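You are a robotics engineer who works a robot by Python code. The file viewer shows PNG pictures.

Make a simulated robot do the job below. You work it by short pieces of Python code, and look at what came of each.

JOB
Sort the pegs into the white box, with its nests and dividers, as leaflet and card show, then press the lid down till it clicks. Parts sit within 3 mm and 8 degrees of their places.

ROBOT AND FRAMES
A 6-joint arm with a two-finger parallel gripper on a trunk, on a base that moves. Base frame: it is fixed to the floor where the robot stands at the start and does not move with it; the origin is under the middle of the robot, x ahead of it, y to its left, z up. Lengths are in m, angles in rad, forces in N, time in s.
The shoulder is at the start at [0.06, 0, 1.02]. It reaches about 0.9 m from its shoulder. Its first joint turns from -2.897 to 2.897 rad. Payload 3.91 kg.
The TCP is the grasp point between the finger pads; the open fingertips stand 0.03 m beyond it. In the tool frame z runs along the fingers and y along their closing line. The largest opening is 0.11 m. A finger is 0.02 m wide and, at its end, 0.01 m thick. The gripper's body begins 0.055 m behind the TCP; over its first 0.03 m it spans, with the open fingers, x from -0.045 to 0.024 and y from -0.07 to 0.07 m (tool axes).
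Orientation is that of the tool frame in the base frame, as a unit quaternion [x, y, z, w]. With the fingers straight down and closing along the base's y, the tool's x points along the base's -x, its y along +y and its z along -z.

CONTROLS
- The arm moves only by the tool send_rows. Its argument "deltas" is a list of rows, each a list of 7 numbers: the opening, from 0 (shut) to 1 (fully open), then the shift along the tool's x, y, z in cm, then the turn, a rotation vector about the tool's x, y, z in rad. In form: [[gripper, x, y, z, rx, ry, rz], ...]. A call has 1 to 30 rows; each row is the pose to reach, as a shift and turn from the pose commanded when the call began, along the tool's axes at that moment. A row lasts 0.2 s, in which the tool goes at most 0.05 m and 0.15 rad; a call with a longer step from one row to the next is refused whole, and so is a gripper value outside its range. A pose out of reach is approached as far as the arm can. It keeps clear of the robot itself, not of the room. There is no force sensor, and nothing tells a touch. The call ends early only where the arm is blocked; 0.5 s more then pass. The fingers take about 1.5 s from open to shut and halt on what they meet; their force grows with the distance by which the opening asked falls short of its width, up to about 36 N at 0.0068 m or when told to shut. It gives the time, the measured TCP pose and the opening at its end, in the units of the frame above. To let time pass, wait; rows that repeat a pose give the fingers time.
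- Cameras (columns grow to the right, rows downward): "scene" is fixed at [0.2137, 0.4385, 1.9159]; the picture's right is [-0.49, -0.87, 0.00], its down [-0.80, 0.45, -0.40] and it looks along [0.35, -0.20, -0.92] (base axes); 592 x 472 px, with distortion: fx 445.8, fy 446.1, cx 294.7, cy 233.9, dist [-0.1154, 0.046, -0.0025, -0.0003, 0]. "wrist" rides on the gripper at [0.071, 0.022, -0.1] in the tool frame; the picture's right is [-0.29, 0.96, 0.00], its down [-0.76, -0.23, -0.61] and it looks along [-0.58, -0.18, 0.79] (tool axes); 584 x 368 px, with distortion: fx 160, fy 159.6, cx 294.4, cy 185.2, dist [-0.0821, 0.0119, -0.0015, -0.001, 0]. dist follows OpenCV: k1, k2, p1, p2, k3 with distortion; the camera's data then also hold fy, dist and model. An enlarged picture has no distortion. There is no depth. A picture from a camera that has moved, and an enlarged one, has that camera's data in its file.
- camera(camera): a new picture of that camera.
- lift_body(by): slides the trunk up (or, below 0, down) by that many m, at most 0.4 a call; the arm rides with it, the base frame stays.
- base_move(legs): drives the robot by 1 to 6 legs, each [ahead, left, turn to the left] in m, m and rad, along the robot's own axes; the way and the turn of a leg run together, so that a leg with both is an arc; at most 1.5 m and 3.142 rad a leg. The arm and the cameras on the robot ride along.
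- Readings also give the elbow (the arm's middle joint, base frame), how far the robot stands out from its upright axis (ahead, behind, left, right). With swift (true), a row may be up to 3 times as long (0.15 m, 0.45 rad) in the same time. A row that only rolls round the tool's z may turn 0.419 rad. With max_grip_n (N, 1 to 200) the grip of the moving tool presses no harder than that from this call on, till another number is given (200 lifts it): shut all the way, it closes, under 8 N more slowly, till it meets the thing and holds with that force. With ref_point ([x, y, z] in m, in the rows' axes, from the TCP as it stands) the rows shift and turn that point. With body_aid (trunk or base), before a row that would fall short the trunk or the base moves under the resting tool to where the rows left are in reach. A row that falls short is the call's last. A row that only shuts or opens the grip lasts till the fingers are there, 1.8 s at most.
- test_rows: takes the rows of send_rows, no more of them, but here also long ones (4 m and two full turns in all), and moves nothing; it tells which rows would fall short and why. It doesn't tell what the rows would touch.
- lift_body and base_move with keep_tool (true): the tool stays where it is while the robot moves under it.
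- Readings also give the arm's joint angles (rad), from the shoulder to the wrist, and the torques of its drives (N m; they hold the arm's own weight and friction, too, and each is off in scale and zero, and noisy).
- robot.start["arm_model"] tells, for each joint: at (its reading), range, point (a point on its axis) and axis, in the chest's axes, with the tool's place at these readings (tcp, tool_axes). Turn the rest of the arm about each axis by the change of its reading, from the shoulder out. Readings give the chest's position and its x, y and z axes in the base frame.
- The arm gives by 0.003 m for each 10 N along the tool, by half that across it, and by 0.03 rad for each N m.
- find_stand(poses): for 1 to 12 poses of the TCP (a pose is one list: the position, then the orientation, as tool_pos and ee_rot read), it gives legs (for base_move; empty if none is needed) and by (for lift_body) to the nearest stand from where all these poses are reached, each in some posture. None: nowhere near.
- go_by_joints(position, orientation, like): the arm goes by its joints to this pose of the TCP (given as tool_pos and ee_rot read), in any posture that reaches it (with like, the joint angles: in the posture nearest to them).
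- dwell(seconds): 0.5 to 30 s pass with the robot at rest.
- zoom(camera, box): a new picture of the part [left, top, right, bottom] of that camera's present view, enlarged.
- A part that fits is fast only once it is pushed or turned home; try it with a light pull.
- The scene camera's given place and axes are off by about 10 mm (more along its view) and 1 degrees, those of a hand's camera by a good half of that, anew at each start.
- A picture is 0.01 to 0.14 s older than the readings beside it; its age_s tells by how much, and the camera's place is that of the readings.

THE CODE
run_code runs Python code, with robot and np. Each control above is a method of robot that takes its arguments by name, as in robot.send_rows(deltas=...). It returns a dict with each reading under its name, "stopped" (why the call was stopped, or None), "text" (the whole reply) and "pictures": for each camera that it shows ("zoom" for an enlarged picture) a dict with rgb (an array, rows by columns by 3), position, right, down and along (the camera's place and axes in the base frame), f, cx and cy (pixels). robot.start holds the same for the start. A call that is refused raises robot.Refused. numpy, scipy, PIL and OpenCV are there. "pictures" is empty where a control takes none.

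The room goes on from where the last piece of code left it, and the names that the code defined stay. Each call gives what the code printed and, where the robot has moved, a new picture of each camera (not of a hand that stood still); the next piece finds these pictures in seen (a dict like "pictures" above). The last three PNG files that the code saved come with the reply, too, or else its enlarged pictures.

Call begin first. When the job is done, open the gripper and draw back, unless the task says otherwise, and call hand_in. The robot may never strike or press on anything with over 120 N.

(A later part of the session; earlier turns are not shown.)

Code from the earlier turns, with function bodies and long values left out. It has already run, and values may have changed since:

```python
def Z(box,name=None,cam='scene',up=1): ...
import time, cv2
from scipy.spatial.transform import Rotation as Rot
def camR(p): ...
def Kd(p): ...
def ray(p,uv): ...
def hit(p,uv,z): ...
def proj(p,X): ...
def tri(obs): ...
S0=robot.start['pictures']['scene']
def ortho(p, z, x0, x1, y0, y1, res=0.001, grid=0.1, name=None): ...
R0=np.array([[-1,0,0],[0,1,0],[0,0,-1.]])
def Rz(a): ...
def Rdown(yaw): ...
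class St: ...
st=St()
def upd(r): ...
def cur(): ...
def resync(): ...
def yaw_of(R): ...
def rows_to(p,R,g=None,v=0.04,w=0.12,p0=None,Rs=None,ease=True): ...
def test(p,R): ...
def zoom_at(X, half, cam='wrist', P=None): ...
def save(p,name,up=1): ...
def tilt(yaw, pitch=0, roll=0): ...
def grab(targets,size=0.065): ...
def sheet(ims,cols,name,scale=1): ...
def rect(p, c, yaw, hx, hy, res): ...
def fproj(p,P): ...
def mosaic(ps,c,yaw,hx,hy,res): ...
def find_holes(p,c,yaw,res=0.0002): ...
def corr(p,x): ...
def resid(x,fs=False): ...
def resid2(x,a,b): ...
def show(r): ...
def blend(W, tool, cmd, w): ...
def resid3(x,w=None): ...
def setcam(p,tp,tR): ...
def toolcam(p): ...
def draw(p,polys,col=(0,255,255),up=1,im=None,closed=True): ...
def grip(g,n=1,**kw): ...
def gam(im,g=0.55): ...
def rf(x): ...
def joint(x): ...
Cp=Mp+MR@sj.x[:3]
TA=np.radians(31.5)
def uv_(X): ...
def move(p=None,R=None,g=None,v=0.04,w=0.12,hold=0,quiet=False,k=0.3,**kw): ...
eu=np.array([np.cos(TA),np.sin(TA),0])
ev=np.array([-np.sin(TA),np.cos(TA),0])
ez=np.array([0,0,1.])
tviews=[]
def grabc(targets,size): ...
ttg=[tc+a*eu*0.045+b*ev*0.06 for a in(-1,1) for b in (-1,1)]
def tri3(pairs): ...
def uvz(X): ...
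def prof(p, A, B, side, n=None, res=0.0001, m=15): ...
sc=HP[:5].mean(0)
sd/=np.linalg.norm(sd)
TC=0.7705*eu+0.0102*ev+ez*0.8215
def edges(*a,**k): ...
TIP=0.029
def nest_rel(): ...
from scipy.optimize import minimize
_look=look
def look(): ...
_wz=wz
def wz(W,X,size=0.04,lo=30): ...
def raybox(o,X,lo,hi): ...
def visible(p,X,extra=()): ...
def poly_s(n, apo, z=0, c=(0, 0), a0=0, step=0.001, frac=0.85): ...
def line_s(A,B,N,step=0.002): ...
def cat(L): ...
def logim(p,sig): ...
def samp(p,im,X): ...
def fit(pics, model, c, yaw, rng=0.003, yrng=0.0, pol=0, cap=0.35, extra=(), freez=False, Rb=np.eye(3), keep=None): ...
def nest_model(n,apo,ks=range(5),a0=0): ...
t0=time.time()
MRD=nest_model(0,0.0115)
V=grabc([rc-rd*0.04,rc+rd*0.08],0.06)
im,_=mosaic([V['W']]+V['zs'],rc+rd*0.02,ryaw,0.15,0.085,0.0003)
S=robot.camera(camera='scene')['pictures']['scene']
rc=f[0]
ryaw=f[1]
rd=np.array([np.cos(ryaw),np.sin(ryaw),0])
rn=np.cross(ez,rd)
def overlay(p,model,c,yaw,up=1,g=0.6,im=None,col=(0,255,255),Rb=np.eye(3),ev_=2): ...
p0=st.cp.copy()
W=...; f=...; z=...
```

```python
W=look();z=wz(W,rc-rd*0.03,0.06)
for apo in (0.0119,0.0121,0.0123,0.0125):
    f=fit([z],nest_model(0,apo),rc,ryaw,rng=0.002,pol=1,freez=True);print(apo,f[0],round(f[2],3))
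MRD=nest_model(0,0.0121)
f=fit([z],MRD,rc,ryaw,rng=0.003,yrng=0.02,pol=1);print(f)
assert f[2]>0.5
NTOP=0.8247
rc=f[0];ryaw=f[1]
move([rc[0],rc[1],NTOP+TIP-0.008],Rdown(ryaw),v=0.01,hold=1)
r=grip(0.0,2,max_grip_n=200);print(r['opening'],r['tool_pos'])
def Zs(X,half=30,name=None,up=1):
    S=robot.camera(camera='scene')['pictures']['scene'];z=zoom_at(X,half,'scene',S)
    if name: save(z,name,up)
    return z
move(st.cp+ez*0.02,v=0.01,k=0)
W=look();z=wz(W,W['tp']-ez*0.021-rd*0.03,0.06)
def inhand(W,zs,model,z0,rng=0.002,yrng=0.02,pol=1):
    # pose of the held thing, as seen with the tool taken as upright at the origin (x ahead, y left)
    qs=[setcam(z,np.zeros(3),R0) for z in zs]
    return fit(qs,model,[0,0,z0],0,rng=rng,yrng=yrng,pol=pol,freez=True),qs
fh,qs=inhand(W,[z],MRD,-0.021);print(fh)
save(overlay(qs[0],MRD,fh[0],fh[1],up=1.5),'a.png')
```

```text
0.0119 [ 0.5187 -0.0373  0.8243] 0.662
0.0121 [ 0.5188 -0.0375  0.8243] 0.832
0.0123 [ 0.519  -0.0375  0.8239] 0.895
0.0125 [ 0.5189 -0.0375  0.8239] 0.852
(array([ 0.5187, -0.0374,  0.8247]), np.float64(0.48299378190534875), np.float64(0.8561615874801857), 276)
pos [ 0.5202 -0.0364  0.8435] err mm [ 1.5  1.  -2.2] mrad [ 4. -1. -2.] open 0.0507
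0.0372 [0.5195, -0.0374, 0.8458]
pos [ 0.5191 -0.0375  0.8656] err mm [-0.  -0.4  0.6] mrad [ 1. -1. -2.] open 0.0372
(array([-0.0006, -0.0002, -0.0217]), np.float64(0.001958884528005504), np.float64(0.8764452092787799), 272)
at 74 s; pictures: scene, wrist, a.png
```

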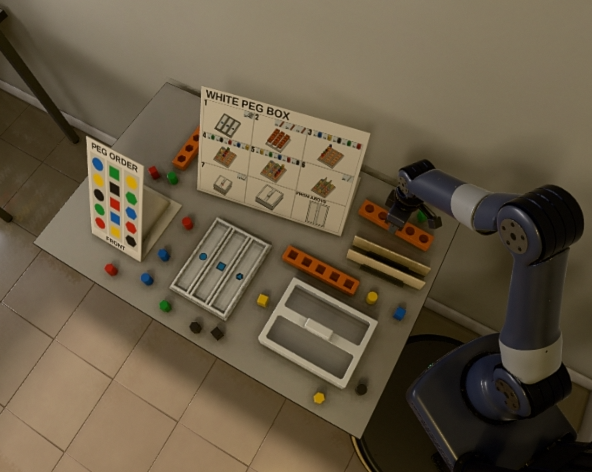

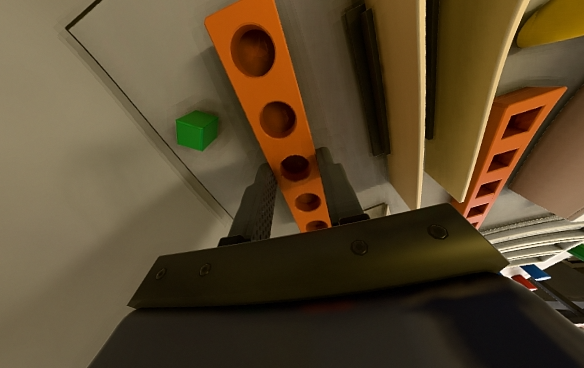

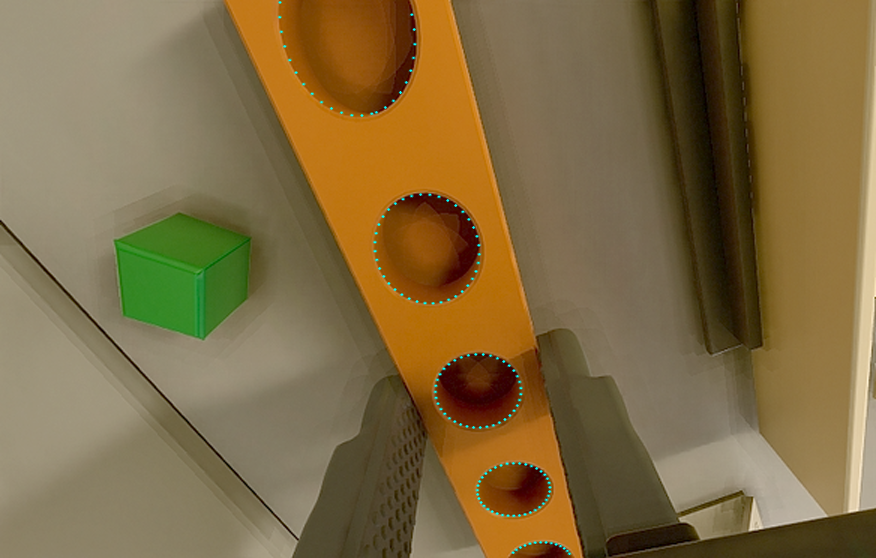

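```python
MRD=nest_model(0,0.0123)
def XY(u,v,z=0): return u*eu+v*ev+z*ez
def base_pose(): return np.array(st.r['robot x, y, heading'],float)
def base_go(u=None,v=None,h=None):
    b=base_pose();legs=[]
    if u is not None:
        d=Rz(b[2]).T@(XY(u,v)-[b[0],b[1],0]);legs.append([float(d[0]),float(d[1]),0.0])
    if h is not None:
        legs.append([0.0,0.0,float((h-b[2]+np.pi)%(2*np.pi)-np.pi)])
    r=upd(robot.base_move(legs=legs));resync();b=base_pose()
    print('base uv',uv_([b[0],b[1]]),'heading',np.degrees(b[2]).round(1),'stopped',r['stopped'],'t',r['time'])
    if r['stopped']: raise RuntimeError(r['text'])
    return r
move([rc[0],rc[1],0.95],v=0.02)
move([0.45,0.0,1.05],Rdown(0.3),v=0.03)
move([0.38,0.05,1.12],Rdown(0.0),v=0.03)
t0=time.time()
base_go(-0.08,0.0)
base_go(-0.08,0.60,TA-np.pi/2)
print(time.time()-t0)
```

```text
pos [ 0.5194 -0.0384  0.9518] err mm [ 0.7 -1.   1.8] mrad [ 3.  1. -2.] open 0.0372
pos [0.452  0.0001 1.0503] err mm [2.  0.1 0.3] mrad [2. 0. 3.] open 0.0372
pos [0.379  0.051  1.1199] err mm [-1.   1.  -0.1] mrad [-6.  0.  4.] open 0.0372
base uv [-0.0747 -0.0016] heading -0.1 stopped None t 80.0
base uv [-0.0695  0.6101] heading -56.6 stopped None t 85.8
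6.4907331466674805
at 86 s; pictures: scene, wrist
```

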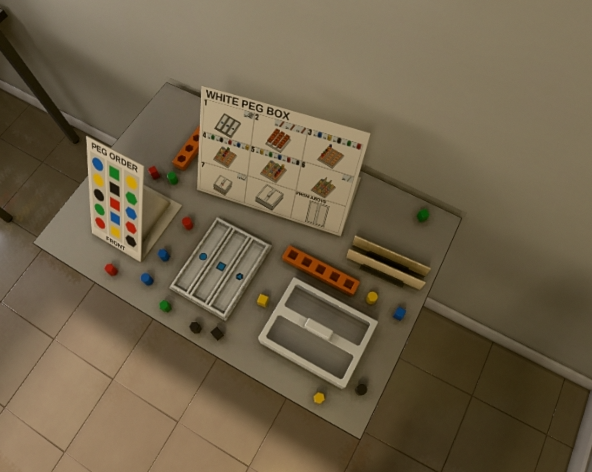

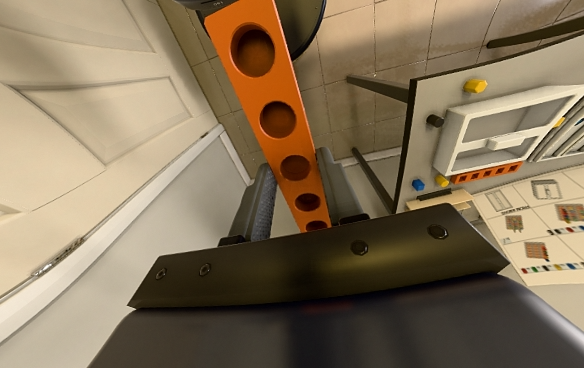

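```python
S1=robot.camera(camera='scene')['pictures']['scene']
ref_tiles=[robot.zoom(camera='scene',box=[l,t,l+110,t+88])['pictures']['zoom'] for l in (70,160,250,340) for t in (110,185,260,335)]
YB=TA-np.pi/2
base_go(0.72,0.60)
base_go(0.72,0.52,YB)
move(XY(0.7705,0.05,1.0),Rdown(YB),hold=1)
V=grabc(ttg,0.06)
im,_=mosaic([V['W']]+V['zs'],XY(0.7705,0.0102,0.8215),TA,0.115,0.135,0.00035)
save(im,'a.png')
```

```text
base uv [0.7256 0.599 ] heading -57.1 stopped None t 90.1
base uv [0.7171 0.5185] heading -58.4 stopped None t 91.5
pos [0.6319 0.445  1.    ] err mm [ 1.1 -0.2  0. ] mrad [-3. -1. -3.] open 0.0372
at 93 s; pictures: scene, wrist, a.png
```

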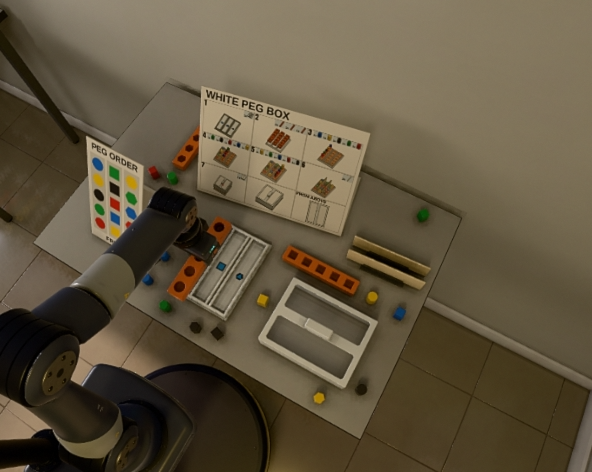

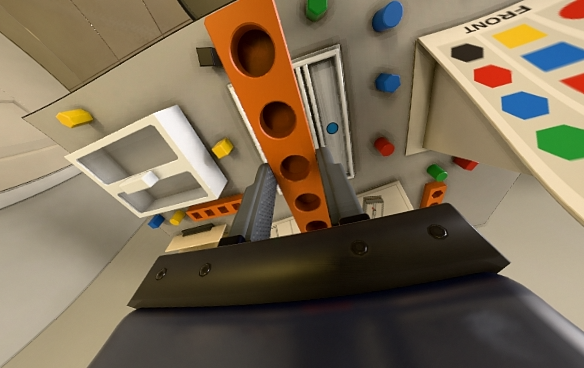

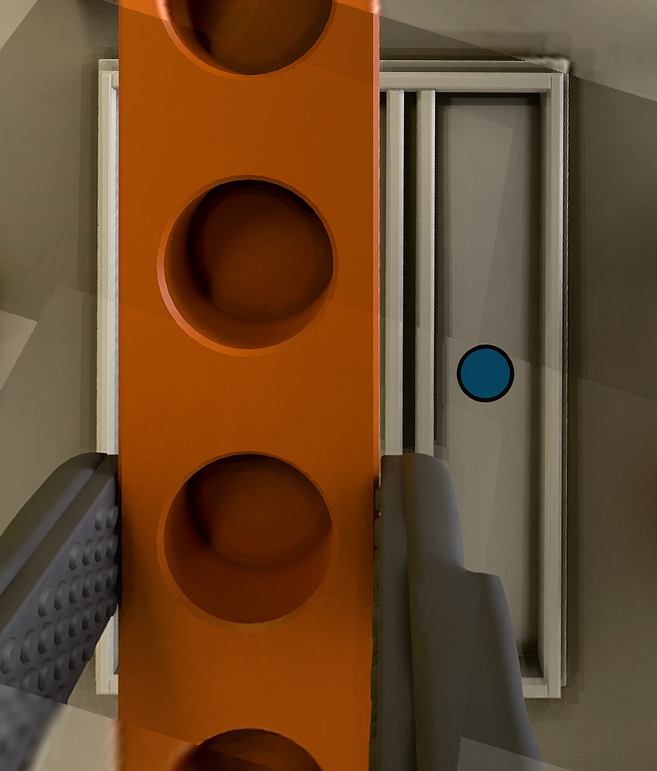

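```python
def tray_model(zc=-0.001,Li=0.1015,Lo=0.109,Wo=0.0812):
    L=[]
    # local x = eu (across lanes), y = ev; normals point out of the solid
    for s in (-1,1):
        for x,n in ((0.0195,-1),(0.0255,1),(0.0305,-1),(0.0365,1),(0.0755,-1),(Wo,1)):
            L.append(line_s([s*x,-0.097,zc],[s*x,0.097,zc],[s*n,0,0],0.005))
        for cx in (-0.056,0,0.056): L.append(line_s([cx-0.016,s*Li,zc],[cx+0.016,s*Li,zc],[0,-s,0],0.0015))
        L.append(line_s([-0.076,s*Lo,zc],[0.076,s*Lo,zc],[0,s,0],0.002))
    return cat(L)
def away(p,X,N):
    d=X-p['position'];return (d*N).sum(1)/np.linalg.norm(d,axis=1)>-0.03
for v in tviews:
    for z in v['zs']: z['op']=0.1099
NESTBOX=[((-0.103,-0.021,0.019),(0.103,0.021,0.046))]
for nm,zs,ex in (('v0',tviews[0]['zs'],()),('v1',tviews[1]['zs'],()),('now',V['zs'],NESTBOX)):
    f=fit(zs,tray_model(),TC,TA,rng=0.002,yrng=0.012,pol=-1,keep=away,extra=ex);print(nm,uvz(f[0]),np.degrees(f[1]).round(2),round(f[2],2),f[3])
    for z in zs:
        for s in (-1,1):
            c=f[0]+eu*0.056*(1 if nm=='now' else -1)-ez*0.001
            e=edges(z,c,ev*s,0.094,0.118,eu*0.008,4)
            if e: print('  ',s,e)
    print('  cam',(zs[0]['position']-f[0])@np.c_[eu,ev,ez])
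```

```text
v0 [0.7703 0.0103 0.8215] 31.3 0.87 553
   -1 [(101.6, 14), (107.7, -4), (108.6, -28)]
   1 [(95.8, -6), (99.3, 7), (103.1, 16), (104.5, 7), (105.4, 6), (110.1, -40)]
  cam [-0.1482  0.027   0.2118]
v1 [0.7707 0.0106 0.8215] 31.32 0.73 589
   -1 [(103.3, 10), (110.3, -17)]
   1 [(97.0, -7), (97.8, -9), (99.2, -8), (101.0, -5), (101.9, 40), (103.0, 8), (103.8, 6), (106.9, 5), (109.3, -18), (111.8, 5), (113.0, 11), (113.8, -42)]
  cam [-0.0516  0.1198  0.228 ]
now [0.7712 0.0112 0.8215] 31.28 1.0 186
   1 [(97.0, -14), (99.6, -10), (101.6, 35), (102.9, 7), (103.5, 4), (108.6, -39), (110.4, 11), (112.3, 13), (112.8, -43)]
  cam [0.0196 0.1048 0.2669]
at 93 s; pictures: none, as the robot has not moved
```

```python
MTR=tray_model(Li=0.1017)
class Obj: pass
tray=Obj();tray.c=f[0].copy();tray.yaw=f[1]
def tpt(x,y,z=None):
    p=tray.c+Rz(tray.yaw)@np.array([x,y,0])
    if z is not None: p[2]=z
    return p
def see_tray(extra=(),W=None,model=None,rng=0.002,yrng=0.008,size=0.055):
    tg=[tpt(a*0.045,b*0.06) for a in(-1,1) for b in (-1,1)]
    V=grabc(tg,size)
    f=fit(V['zs'],MTR if model is None else model,tray.c,tray.yaw,rng=rng,yrng=yrng,pol=-1,keep=away,extra=extra)
    print('tray',uvz(f[0]),np.degrees(f[1]).round(2),round(f[2],2),f[3])
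    return f,V
W=look();z=wz(W,W['tp']-ez*0.021+ev*0.03,0.06)
fh,qs=inhand(W,[z],MRD,-0.021);print(fh)
def tool_for(c,yaw,fh):
    ty=yaw-fh[1];return np.array(c)-Rz(ty)@fh[0],Rdown(ty)
LANE={'round':0.056,'square':0.0,'hex':-0.056}
p,R=tool_for(tpt(0.056,0,0.90),tray.yaw-np.pi/2,fh)
move(p,R,v=0.02,hold=1)
f1,V1=see_tray(NESTBOX)
p,R=tool_for(tpt(0.056,0,0.85),tray.yaw-np.pi/2,fh)
move(p,R,v=0.015,hold=1)
f2,V2=see_tray(NESTBOX)
W=V2['W'];print('nest in tray axes mm',(W['tp']+W['tR']@R0.T@fh[0]-f2[0])@Rz(f2[1])*1000,'yaw',np.degrees(yaw_of(W['tR'])+fh[1]+np.pi/2-f2[1]))
sheet([overlay(z,MTR,f2[0],f2[1],ev_=1) for z in V2['zs']],2,'a.png')
Zs(tpt(0.03,0),55,'b.png',1.5)
```

```text
(array([-0.0006, -0.0002, -0.0218]), np.float64(0.0014273629160413673), np.float64(0.9291432698567709), 276)
pos [0.6989 0.4413 0.9202] err mm [-1.1  0.2 -1.6] mrad [ 5. -3.  2.] open 0.0372
tray [0.7696 0.0103 0.8215] 31.19 0.92 218
pos [0.6994 0.4422 0.8716] err mm [-0.6  1.1 -0.2] mrad [ 5. -3.  2.] open 0.0372
tray [0.769  0.0119 0.8215] 31.25 0.69 269
nest in tray axes mm [57.8864  0.5949 28.1849] yaw 0.21698137567796705
at 96 s; pictures: scene, wrist, a.png, b.png
```

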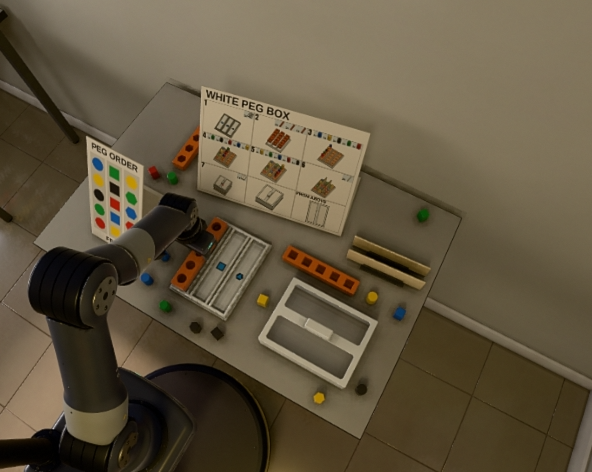

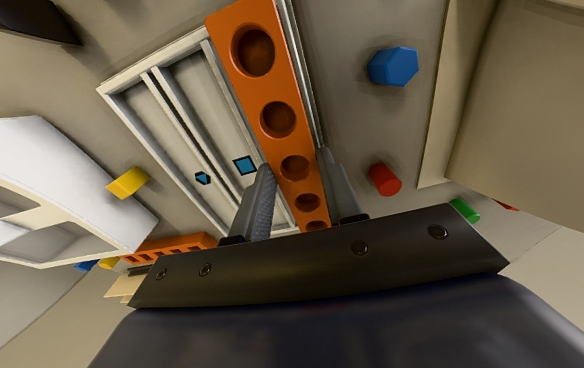

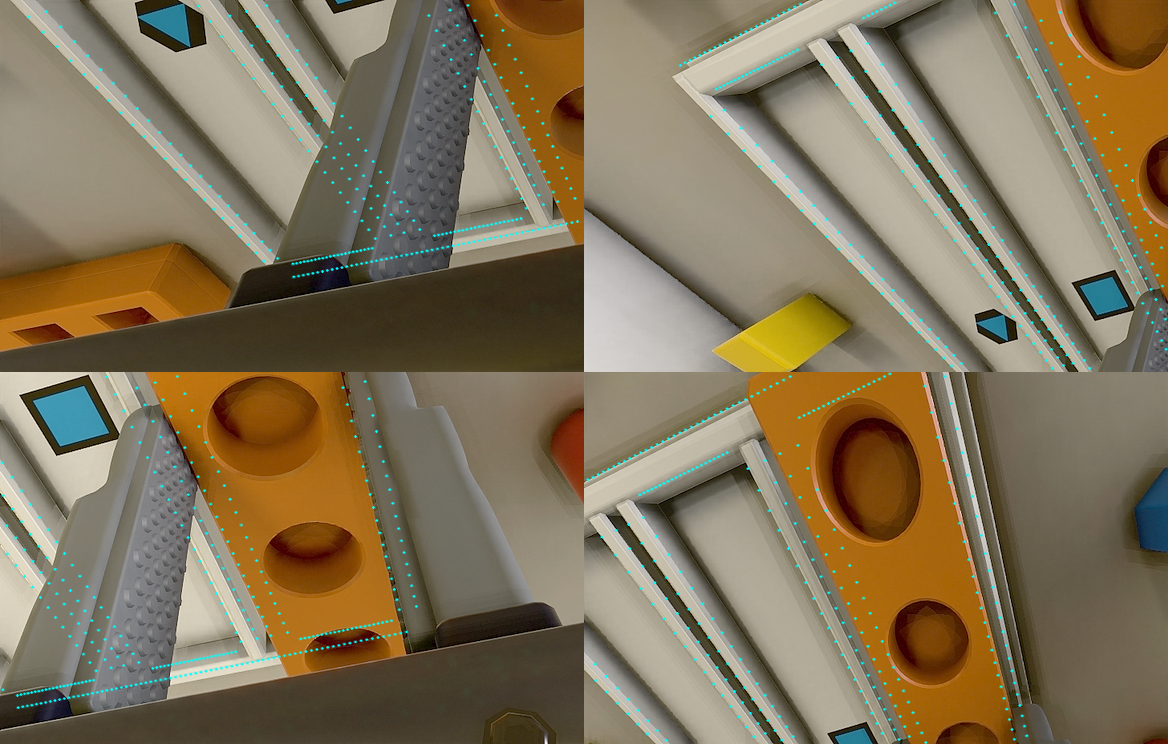

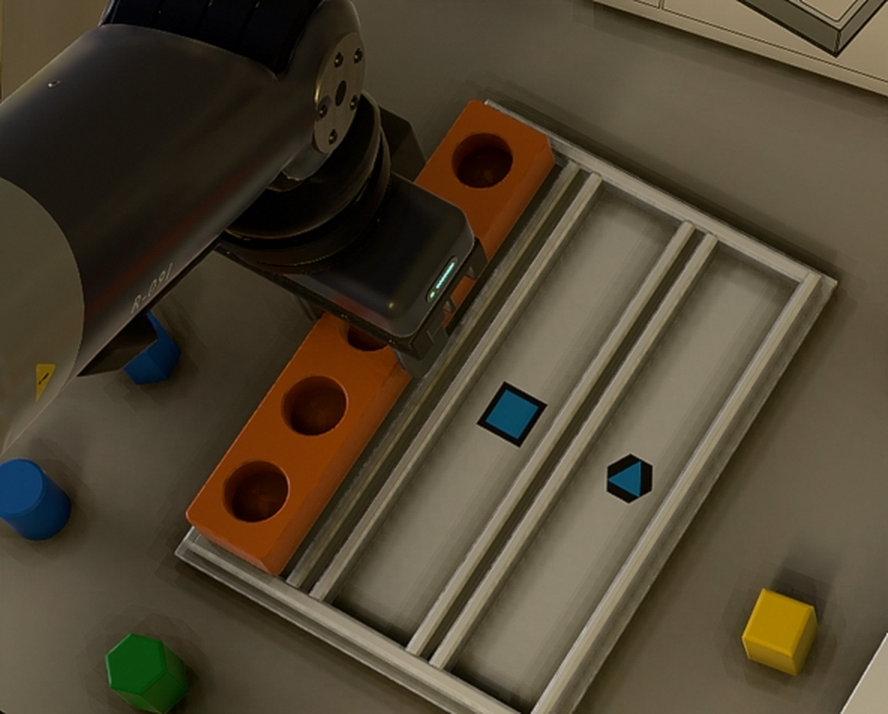

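```python
for nm,Vv in (('1.0',V),('.92',V1),('.87',V2)):
    for dz in (0,-0.002):
        f=fit(Vv['zs'],MTR,tray.c+ez*dz,tray.yaw,rng=0.003,yrng=0.006,pol=-1,keep=away,extra=NESTBOX,freez=True)
        print(nm,uvz(f[0]),np.degrees(f[1]).round(2),round(f[2],2),f[3])
for v in tviews:
    f=fit(v['zs'],MTR,TC,tray.yaw,rng=0.002,yrng=0.006,pol=-1,keep=away,freez=True)
    print('old',uvz(f[0]),np.degrees(f[1]).round(2),round(f[2],2),f[3])
print(st.r['text'])
```

```text
1.0 [0.771  0.0111 0.8226] 31.26 1.0 186
1.0 [0.771  0.0111 0.8225] 31.23 1.0 186
.92 [0.7699 0.0103 0.8219] 31.19 0.93 218
.92 [0.7696 0.0123 0.8214] 31.19 0.89 215
.87 [0.7699 0.0113 0.8227] 31.22 0.88 265
.87 [0.7698 0.0113 0.8227] 31.22 0.88 271
old [0.7698 0.0109 0.8223] 31.29 0.96 550
old [0.7704 0.0105 0.823 ] 31.33 0.98 589
time: 95.6
tool_pos: [0.6994, 0.4422, 0.8716]
ee_rot: [0.49, 0.872, 0.003, 0.0]
opening: 0.0372
joint angles: [-0.234, 0.721, 0.0, 1.539, 0.005, 0.883, 0.236]
joint torques: [0.08, -17.68, -1.44, -4.73, 0.06, -0.15, 0.12]
elbow: [0.5277, 0.6115, 1.3139]
joints allow a turn about the tool's z of: [2.618, -3.142]
trunk travel left (down, up): [-0.46, 0.13]
robot x, y, heading: [0.3405, 0.8168, -1.02]
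stands out: [0.559, 0.296, 0.296, 0.296]
chest position: [0.3434, 0.8145, 1.0196]
chest axes: [[0.5259, -0.8505, -0.001], [0.8505, 0.5259, -0.0008], [0.0012, -0.0004, 1.0]]
at 96 s; pictures: none, as the robot has not moved
```

```python
tray.c=XY(0.7701,0.0111,0.8227);tray.yaw=np.radians(31.25)
def see_tray(extra=(),model=None,rng=0.002,yrng=0.006,size=0.055,quiet=False):
    tg=[tpt(a*0.045,b*0.06) for a in(-1,1) for b in (-1,1)]
    V=grabc(tg,size)
    f=fit(V['zs'],MTR if model is None else model,tray.c,tray.yaw,rng=rng,yrng=yrng,pol=-1,keep=away,extra=extra,freez=True)
    if not quiet: print('tray',uvz(f[0]),np.degrees(f[1]).round(2),round(f[2],2),f[3])
    return f,V
def wrap(a,m=2*np.pi): return (a+m/2)%m-m/2
def rel_in_tray(fh,extra,**k):
    f,V=see_tray(extra,**k);W=V['W']
    rel=(W['tp']+W['tR']@R0.T@fh[0]-f[0])@Rz(f[1]);dy=wrap(yaw_of(W['tR'])+fh[1]+np.pi/2-f[1],np.pi)
    tl=Rot.from_matrix(W['tR']@Rdown(yaw_of(W['tR'])).T).as_rotvec()
    print('   held thing in tray axes mm',(rel*1000).round(1),'yaw',np.degrees(dy).round(2),'tilt mrad',(tl*1000).round(0))
    return rel,dy,tl,f,V
def align(fh,extra,xy,tol=0.0005,ytol=0.003,n=4,dz=0,**k):
    for i in range(n):
        rel,dy,tl,f,V=rel_in_tray(fh,extra,**k)
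        if f[2]<0.55: raise RuntimeError('poor tray fit')
        e=np.array([xy[0]-rel[0],xy[1]-rel[1],0])
        if np.abs(e).max()<tol and abs(dy)<ytol or i==n-1: break
        move(st.cp+Rz(tray.yaw)@e*0.9+ez*dz,Rot.from_rotvec(-tl*0.6+ez*(-dy*0.8)).as_matrix()@st.cR,k=0,hold=1,quiet=True)
    return rel,dy,f,V
def down(steps,v=0.002,lagmax=None):
    z0=st.cp[2];m0=cur()[0].copy()
    for s in steps:
        r=move([st.cp[0],st.cp[1],z0-s],k=0,v=v,hold=1,quiet=True);m=cur()[0]
        print('  cmd %.1f went %.1f side'%(s*1000,(m0[2]-m[2])*1000),((m-m0)[:2]*1000).round(1),'z %.4f'%m[2],'tq',r['joint torques'][1],r['joint torques'][3],r['joint torques'][5],'op',r['opening'])
        if lagmax and s-(m0[2]-m[2])>lagmax: print('lag');return False
    return True
rel,dy,f,V=align(fh,NESTBOX,(0.056,0))
down([0.003,0.006,0.009,0.012,0.015],lagmax=0.003)
rel_in_tray(fh,NESTBOX)
Zs(tpt(0.03,0),55,'b.png',1.5)
```

```text
tray [0.7698 0.0114 0.8227] 31.19 0.88 275
   held thing in tray axes mm [57.1  1.1 26.9] yaw 0.28 tilt mrad [ 6. -1. -0.]
tray [0.7691 0.0116 0.822 ] 31.19 0.88 275
   held thing in tray axes mm [56.8  0.2 27.1] yaw -0.28 tilt mrad [-2.  5.  0.]
tray [0.7699 0.0115 0.8214] 31.15 0.88 281
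   held thing in tray axes mm [55.8 -0.4 27.6] yaw 0.31 tilt mrad [-8. -3. -0.]
tray [0.7693 0.012  0.8227] 31.18 0.88 271
   held thing in tray axes mm [55.8 -0.  27.4] yaw -0.24 tilt mrad [6. 4. 0.]
  cmd 3.0 went 1.7 side [ 1.1 -0.5] z 0.8692 tq -17.95 -4.59 -0.13 op 0.0372
  cmd 6.0 went 5.1 side [-0.9  0.1] z 0.8658 tq -17.56 -4.71 -0.15 op 0.0372
  cmd 9.0 went 6.2 side [ 0.1 -0.4] z 0.8647 tq -16.99 -4.23 0.05 op 0.0372
  cmd 12.0 went 9.5 side [ 0.3 -0.3] z 0.8614 tq -15.8 -2.56 0.11 op 0.0372
  cmd 15.0 went 11.9 side [ 0.6 -2.2] z 0.8590 tq -13.57 -1.11 0.28 op 0.0372
lag
tray [0.7693 0.0106 0.8217] 31.23 0.87 274
   held thing in tray axes mm [56.  -0.6 16. ] yaw -0.12 tilt mrad [10.  5. -0.]
at 101 s; pictures: scene, wrist, b.png
```

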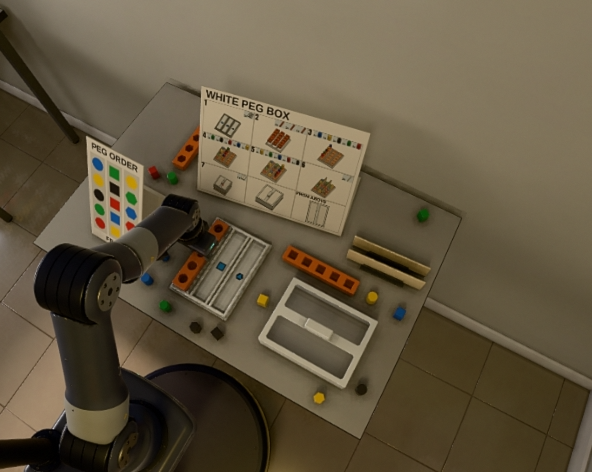

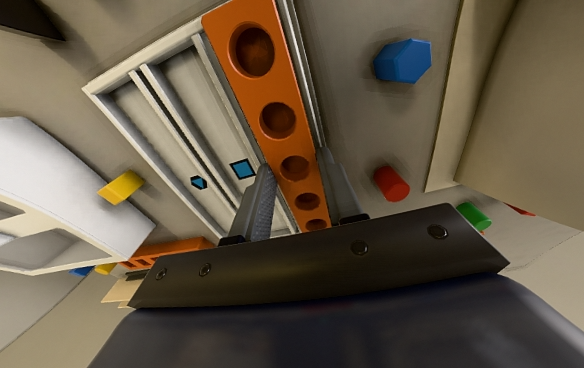

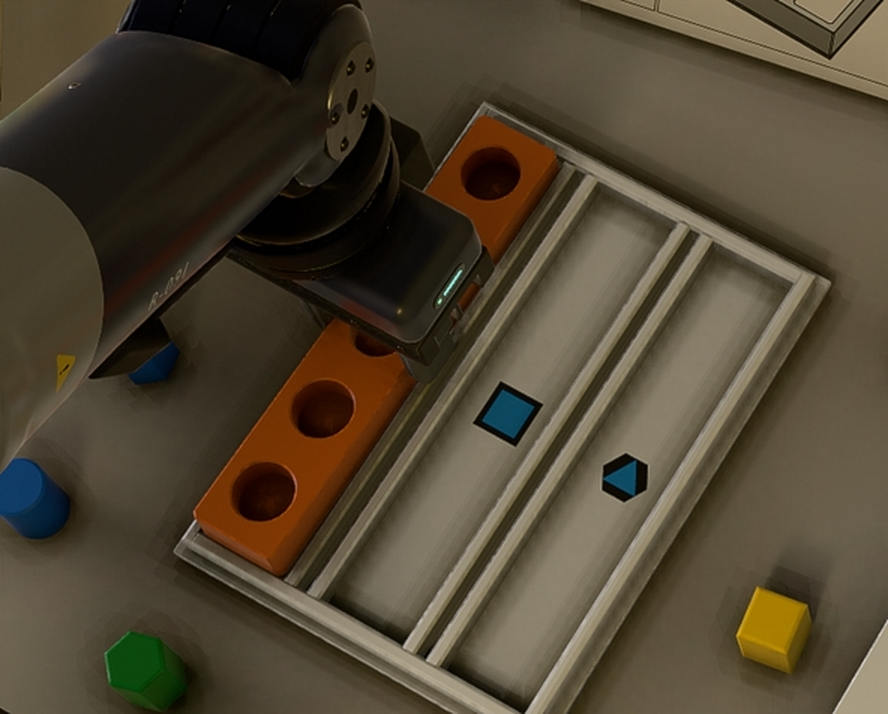

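```python
def fit6(pics,model,c,R,pol=1,cap=0.35,extra=(),dof=(1,1,1,0,1,1),keep=None,dls=(0.0012,0.0006,0.0003),L=0.08):
    P,N=model;c=np.array(c,float);dof=np.array(dof,bool);sc=np.array([1,1,1,1/L,1/L,1/L])*0.001
    def pose(y):
        x=np.zeros(6);x[dof]=y;x*=sc;return c+R@x[:3],R@Rot.from_rotvec(x[3:]).as_matrix()
    def score(y,dl,ms):
        cc,RR=pose(y);X=cc+P@RR.T;Nw=N@RR.T;tot=0;n=0
        for p,m in zip(pics,ms):
            k=m.sum()
            if k<3: continue
            sg=float(np.clip(round(dl*p['f']/np.linalg.norm(c-p['position'])*0.6*2)/2,0.5,6))
            S=samp(p,logim(p,sg),np.r_[X[m]+Nw[m]*dl,X[m]-Nw[m]*dl]);d=S[:k]-S[k:]
            e=np.linalg.norm(d,axis=1)/1.4
            if pol: e=np.where(d.sum(1)*pol>0,e,0)
            tot+=np.tanh(e/cap).sum();n+=k
        return tot/max(n,1)
    y=np.zeros(dof.sum())
    for dl in dls:
        cc,RR=pose(y);X=cc+P@RR.T;ms=[visible(p,X,extra) for p in pics]
        if keep is not None: ms=[m&keep(p,X,N@RR.T) for p,m in zip(pics,ms)]
        r=minimize(lambda y:-score(y,dl,ms),y,method='Nelder-Mead',options=dict(initial_simplex=y+np.r_[np.zeros((1,len(y))),np.eye(len(y))*dl*1000],xatol=0.02,fatol=1e-4,maxfev=1500))
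        y=r.x
    cc,RR=pose(y);return cc,RR,-r.fun
def nest_in_hand(model,fh):
    W=look();fw=-W['tR'][:,0];c=W['tp']-ez*0.021
    zs=[wz(W,c-fw*0.06,0.045),wz(W,c+fw*0.02,0.05)]
    qs=[setcam(z,np.zeros(3),R0) for z in zs]
    c,R,s=fit6(qs,model,fh[0],Rz(fh[1]))
    print('in hand',(c*1000).round(1),'rot deg',np.degrees(Rot.from_matrix(R).as_rotvec()).round(2),round(s,2))
    return c,R,s,qs
c,R,s_,qs=nest_in_hand(MRD,fh)
W=look()
a=wz(W,tpt(0.04,0.10),0.02);b=Zs(tpt(0.056,0.10),20);c_=Zs(tpt(0.056,-0.10),20)
sheet([gam(a['rgb'],.8),overlay(qs[0],MRD,c,0,Rb=R),b['rgb'],c_['rgb']],2,'a.png')
```

```text
in hand [ -0.4  -0.1 -21.6] rot deg [-0.    1.96  0.15] 0.88
at 101 s; pictures: a.png
```

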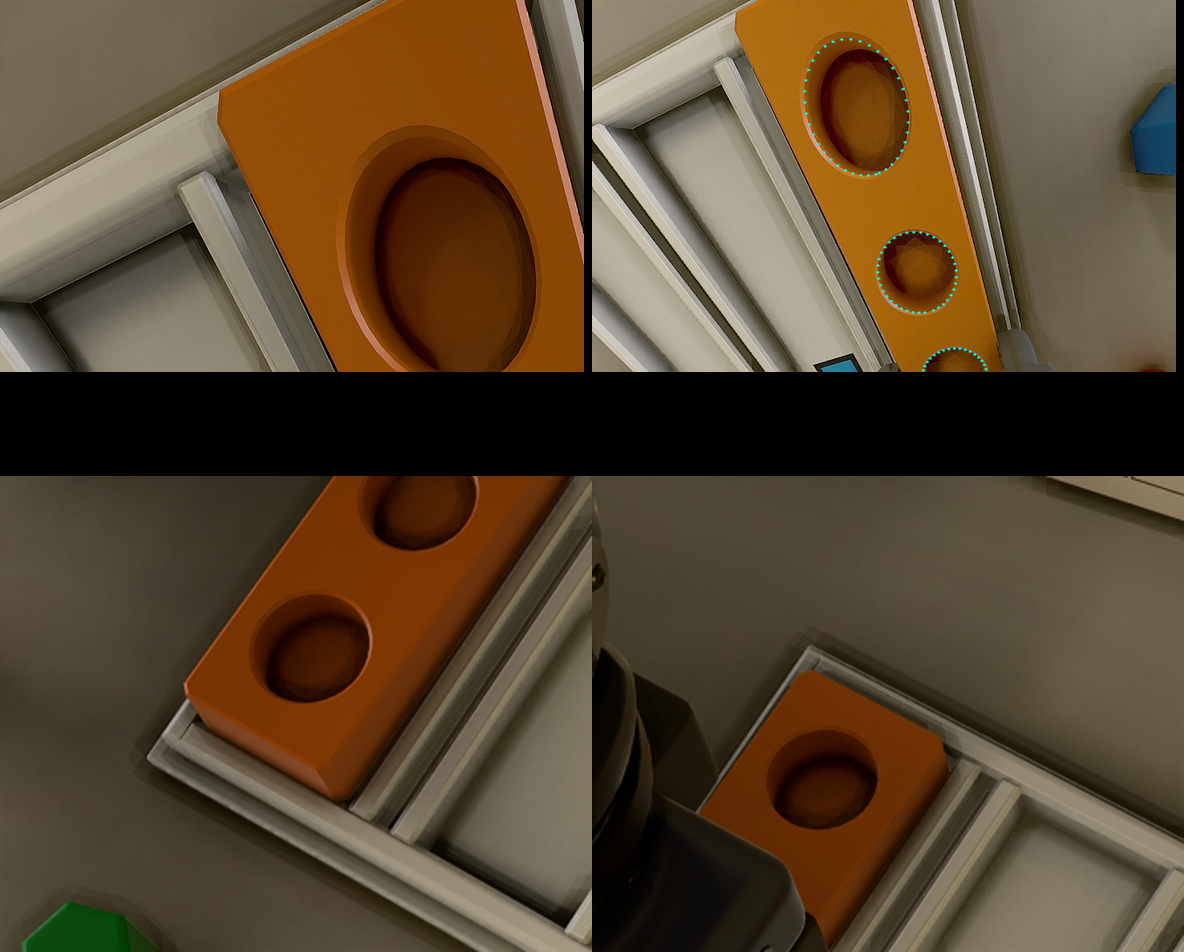

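```python
move(st.cp+ez*0.004,k=0,v=0.002,hold=1);print(st.r['joint torques'])
move(st.cp-ev*0.0013,k=0,hold=1);print(st.r['joint torques'])
down([0.002,0.004,0.006],lagmax=0.003)
c,R,s_,qs=nest_in_hand(MRD,fh)
rel_in_tray(fh,NESTBOX)
b=Zs(tpt(0.056,0.10),20);c_=Zs(tpt(0.056,-0.10),20)
sheet([b['rgb'],c_['rgb']],2,'a.png')
```

```text
pos [0.699  0.4398 0.8607] err mm [ 0.1 -0.2 -0. ] mrad [2. 3. 2.] open 0.0372
[-0.24, -16.8, -1.1, -4.72, -0.02, 0.06, 0.15]
pos [0.6997 0.4405 0.8612] err mm [0.1 1.6 0.5] mrad [1. 6. 2.] open 0.0372
[0.22, -18.01, -1.15, -4.75, 0.15, -0.19, 0.11]
  cmd 2.0 went 1.2 side [ 0.4 -0.6] z 0.8600 tq -18.0 -4.63 0.01 op 0.0372
  cmd 4.0 went 3.7 side [ 0.3 -1.7] z 0.8575 tq -16.88 -4.55 0.01 op 0.0372
  cmd 6.0 went 3.7 side [-0.1 -3.1] z 0.8575 tq -15.56 -3.86 -0.2 op 0.0372
in hand [ -0.4  -0.1 -21.5] rot deg [-0.    1.3   0.11] 0.88
tray [0.7693 0.0104 0.8221] 31.19 0.86 280
   held thing in tray axes mm [56.  -1.4 12.9] yaw -0.18 tilt mrad [-5. -5.  0.]
at 103 s; pictures: scene, wrist, a.png
```

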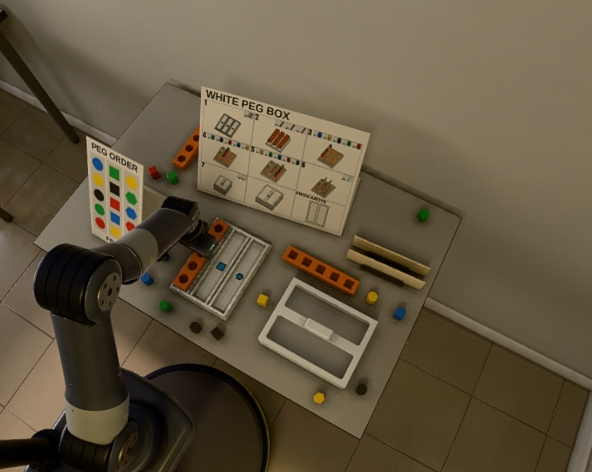

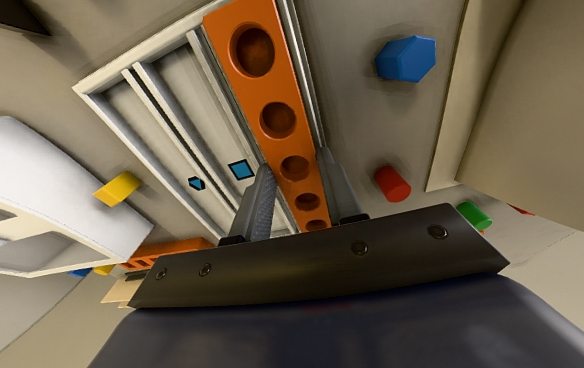

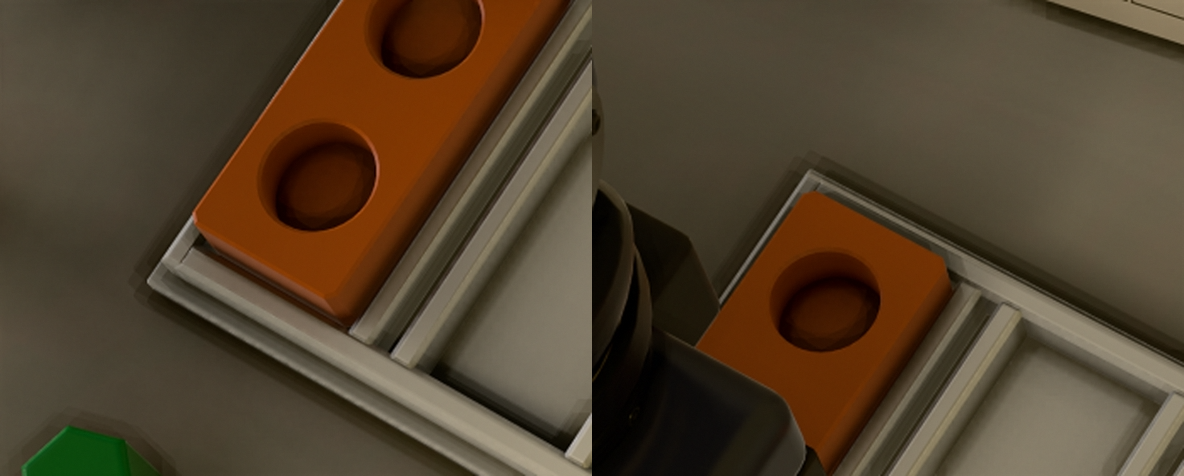

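```python
down([0.002,0.004],lagmax=0.005)
c,R,s_,qs=nest_in_hand(MRD,fh)
rel_in_tray(fh,NESTBOX)
b=Zs(tpt(0.056,0.10),20);c_=Zs(tpt(0.056,-0.10),20)
sheet([b['rgb'],c_['rgb']],2,'a.png')
print(st.cp,cur()[0])
```

```text
cmd 2.0 went 3.6 side [-0.2  2.9] z 0.8539 tq -15.15 -4.02 -0.3 op 0.0372
  cmd 4.0 went 3.7 side [-0.2  2.9] z 0.8538 tq -12.51 -3.03 -0.27 op 0.0372
in hand [ -0.5  -0.1 -21.4] rot deg [-0.    0.2   0.09] 0.88
tray [0.7702 0.0113 0.8211] 31.18 0.85 279
   held thing in tray axes mm [56. -1. 11.] yaw -0.13 tilt mrad [-4. -5.  0.]
[0.6996 0.4389 0.8507] [0.6994 0.4403 0.8538]
at 104 s; pictures: scene, wrist, a.png
```

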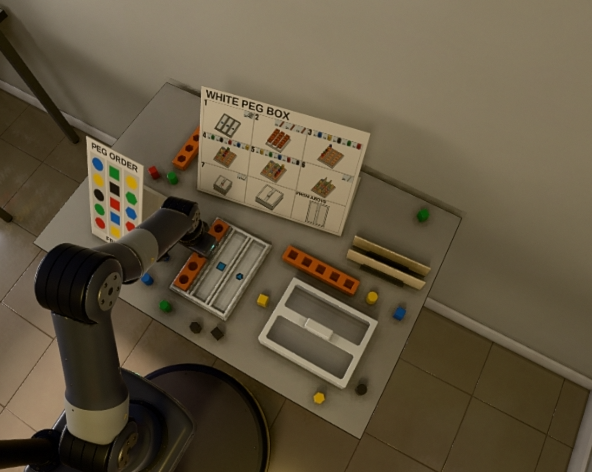

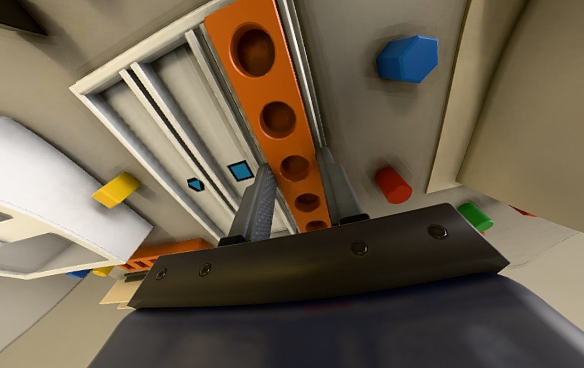

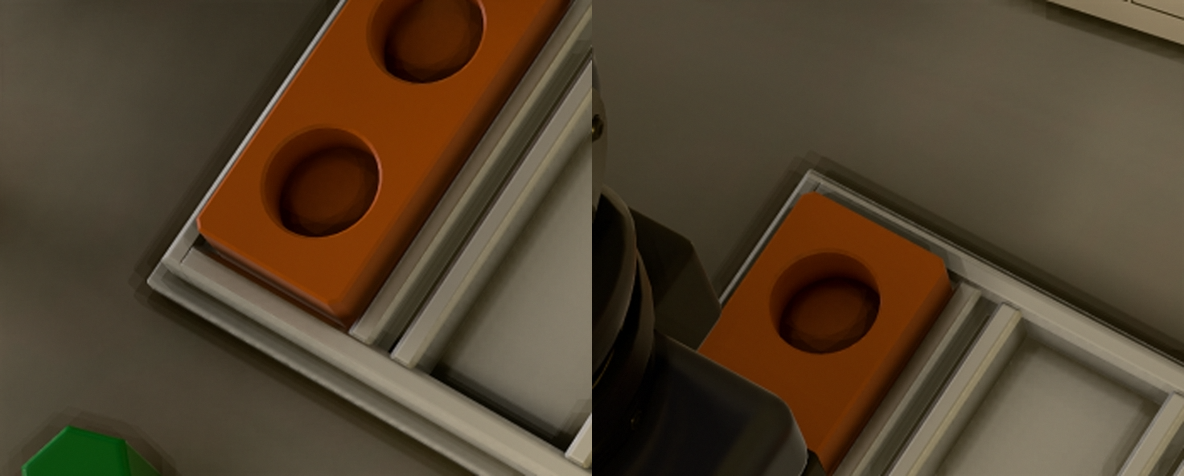

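```python
move(st.cp+ez*0.0025,k=0,v=0.002,hold=1,quiet=True)
grip(0.43,2)
move(st.cp+ez*0.03,v=0.01,k=0,quiet=True)
move(tpt(0.02,0.0,0.93),Rdown(tray.yaw-np.pi/2),g=0.6,hold=1)
RNB=lambda: ()
f,V=see_tray()
c,R,s_=fit6(V['zs'],MRD,tpt(0.056,0,0.8325),Rz(tray.yaw+np.pi/2))
print('nest',((c-f[0])@Rz(f[1])*1000).round(1),np.degrees(Rot.from_matrix(Rz(f[1]+np.pi/2).T@R).as_rotvec()).round(2),s_)
im,_=mosaic([V['W']]+V['zs'],tpt(0,0,0.8227),tray.yaw,0.115,0.135,0.00035);save(im,'a.png')
syaw=np.arctan2(sd[1],sd[0])
move([sc[0],sc[1],0.97],Rdown(syaw-0.5),v=0.035)
print(test([sc[0],sc[1],0.92],Rdown(syaw))['text'])
move([sc[0],sc[1],0.93],Rdown(syaw),g=0.48,hold=1)
V=grabc([sc-sd*0.05,sc+sd*0.05],0.055)
for apo in (0.0100,0.0103,0.0106,0.0109,0.0112): print(apo,fit(V['zs'],nest_model(4,apo),sc,syaw,rng=0.002,yrng=0.01,pol=1,freez=True))
im,_=mosaic([V['W']]+V['zs'],sc,syaw,0.13,0.085,0.0003);save(im,'b.png')
```

```text
pos [0.6688 0.4237 0.93  ] err mm [0.9 1.5 0. ] mrad [-4. -3.  3.] open 0.0661
tray [0.7706 0.0101 0.8225] 31.28 0.92 587
nest [55.8 -0.8 10.7] [ 0.    0.11 -0.26] 0.9404399462338895
pos [0.5125 0.1941 0.9714] err mm [-1.6 -0.8  1.4] mrad [4. 0. 0.] open 0.0661
every row is in reach
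pos [0.5141 0.1968 0.9304] err mm [-0.   1.9  0.4] mrad [-1.  2.  5.] open 0.0532
0.01 (array([0.5126, 0.1956, 0.8241]), np.float64(0.5441517579011808), np.float64(0.6406277046001777), 378)
0.0103 (array([0.5141, 0.1961, 0.8239]), np.float64(0.5446346284379964), np.float64(0.618147576873626), 398)
0.0106 (array([0.5138, 0.195 , 0.8244]), np.float64(0.5445606082234412), np.float64(0.8487892606093377), 419)
0.0109 (array([0.5138, 0.1951, 0.8241]), np.float64(0.5442600230902127), np.float64(0.9430318050247302), 417)
0.0112 (array([0.5138, 0.1952, 0.824 ]), np.float64(0.5447628049806281), np.float64(0.8040917801530394), 438)
at 112 s; pictures: scene, wrist, a.png, b.png
```

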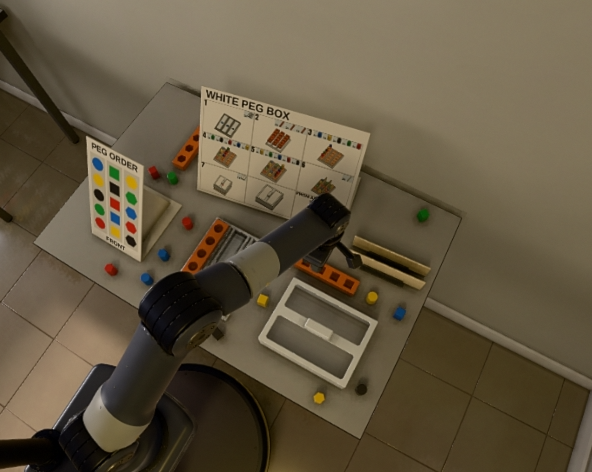

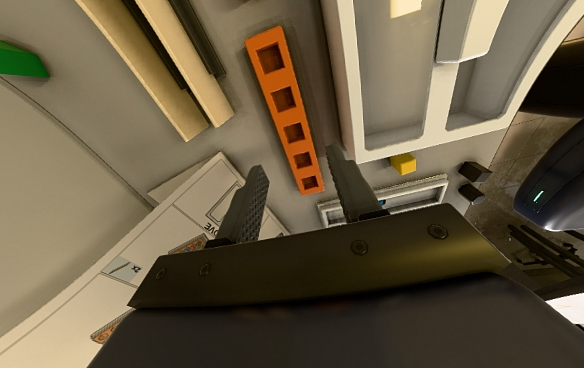

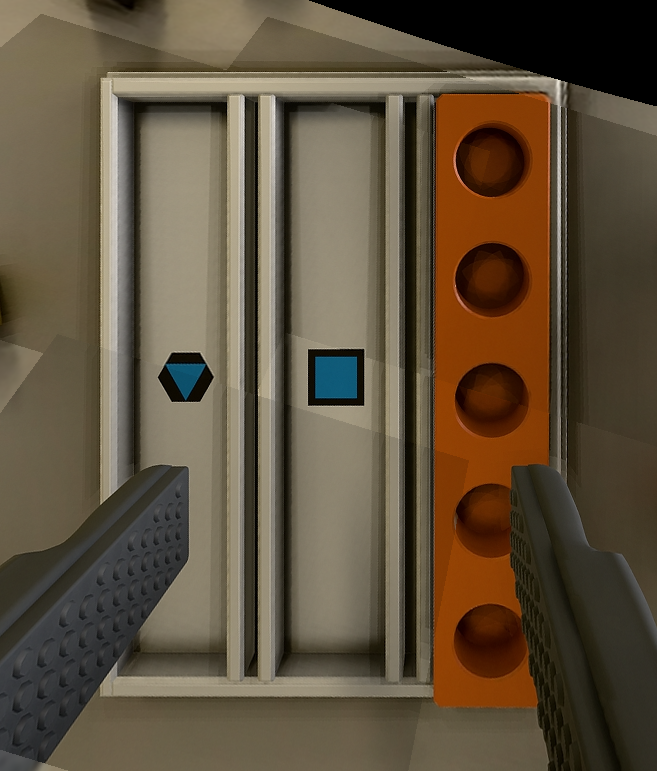

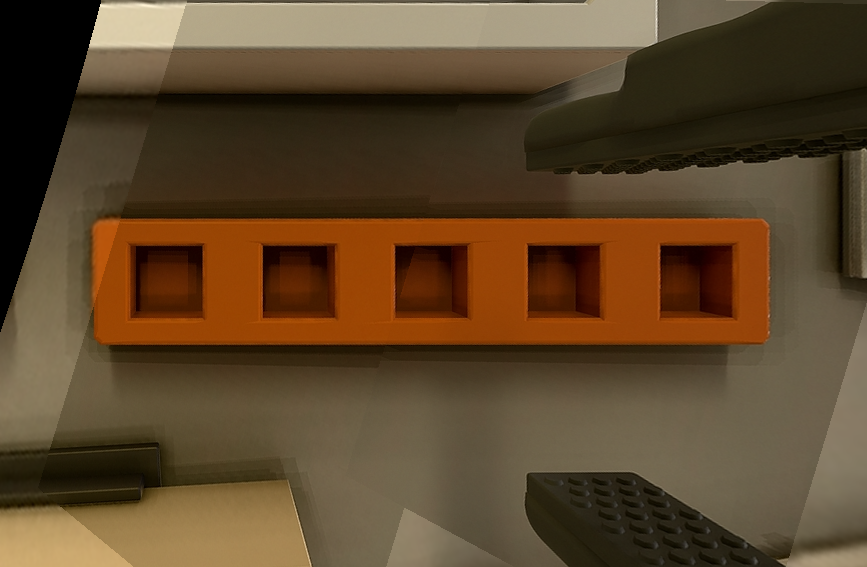

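```python
MSQ=nest_model(4,0.0109)
def pick_nest(c,yaw,model):
    d=np.array([np.cos(yaw),np.sin(yaw),0])
    move([c[0],c[1],NTOP+TIP+0.012],Rdown(yaw),g=0.46,v=0.02,hold=1)
    W=look();z=wz(W,c-d*0.03,0.06)
    f=fit([z],model,[c[0],c[1],NTOP],yaw,rng=0.003,yrng=0.02,pol=1,freez=True);print(f)
    assert f[2]>0.6,'nest not where expected'
    move([f[0][0],f[0][1],f[0][2]+TIP-0.0075],Rdown(f[1]),v=0.01,hold=1,k=0)
    r=grip(0.0,2,max_grip_n=200);print('opening',r['opening'])
    move(st.cp+ez*0.02,v=0.01,k=0,quiet=True)
    c,R,s,qs=nest_in_hand(model,(np.array([0,0,-0.0215]),0.0))
    return (c,yaw_of(R@R0),s)
fh=pick_nest(np.array([0.5138,0.1951,NTOP]),0.5443,MSQ)
move(st.cp+ez*0.08,v=0.02,quiet=True)
p,R=tool_for(tpt(0,0,0.93),tray.yaw-np.pi/2,fh)
move(p,R,v=0.03,w=0.1)
p,R=tool_for(tpt(0,0,0.89),tray.yaw-np.pi/2,fh)
move(p,R,v=0.02,hold=1)
RN=lambda: None
c,R,s_,qs=nest_in_hand(MSQ,fh)
rel,dy,tl,f,V=rel_in_tray(fh,NESTBOX)
sheet([overlay(z,MTR,f[0],f[1],ev_=1) for z in V['zs']],2,'a.png')
```

```text
pos [0.5145 0.1951 0.866 ] err mm [0.7 0.  0.3] mrad [1. 2. 4.] open 0.0502
(array([0.5144, 0.1944, 0.8246]), np.float64(0.5436857112085147), np.float64(0.9301301162608349), 274)
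pos [0.5141 0.1941 0.8464] err mm [-0.3 -0.3  0.3] mrad [ 1.  2. -5.] open 0.0502
opening 0.0371
in hand [  1.3  -0.1 -22.1] rot deg [ 0.   -0.07  0.36] 0.93
pos [0.6496 0.4125 0.9522] err mm [-0.6 -0.5  0.1] mrad [ 0.  4. -1.] open 0.0371
pos [0.6491 0.4129 0.9118] err mm [-1.1 -0.1 -0.3] mrad [-2.  1.  1.] open 0.0371
in hand [  1.1  -0.  -21.8] rot deg [-0.    0.12  0.34] 0.95
tray [0.7701 0.0109 0.823 ] 31.36 0.81 190
   held thing in tray axes mm [-1.2  0.5 66.6] yaw -0.13 tilt mrad [-1.  0. -0.]
at 123 s; pictures: scene, wrist, a.png
```

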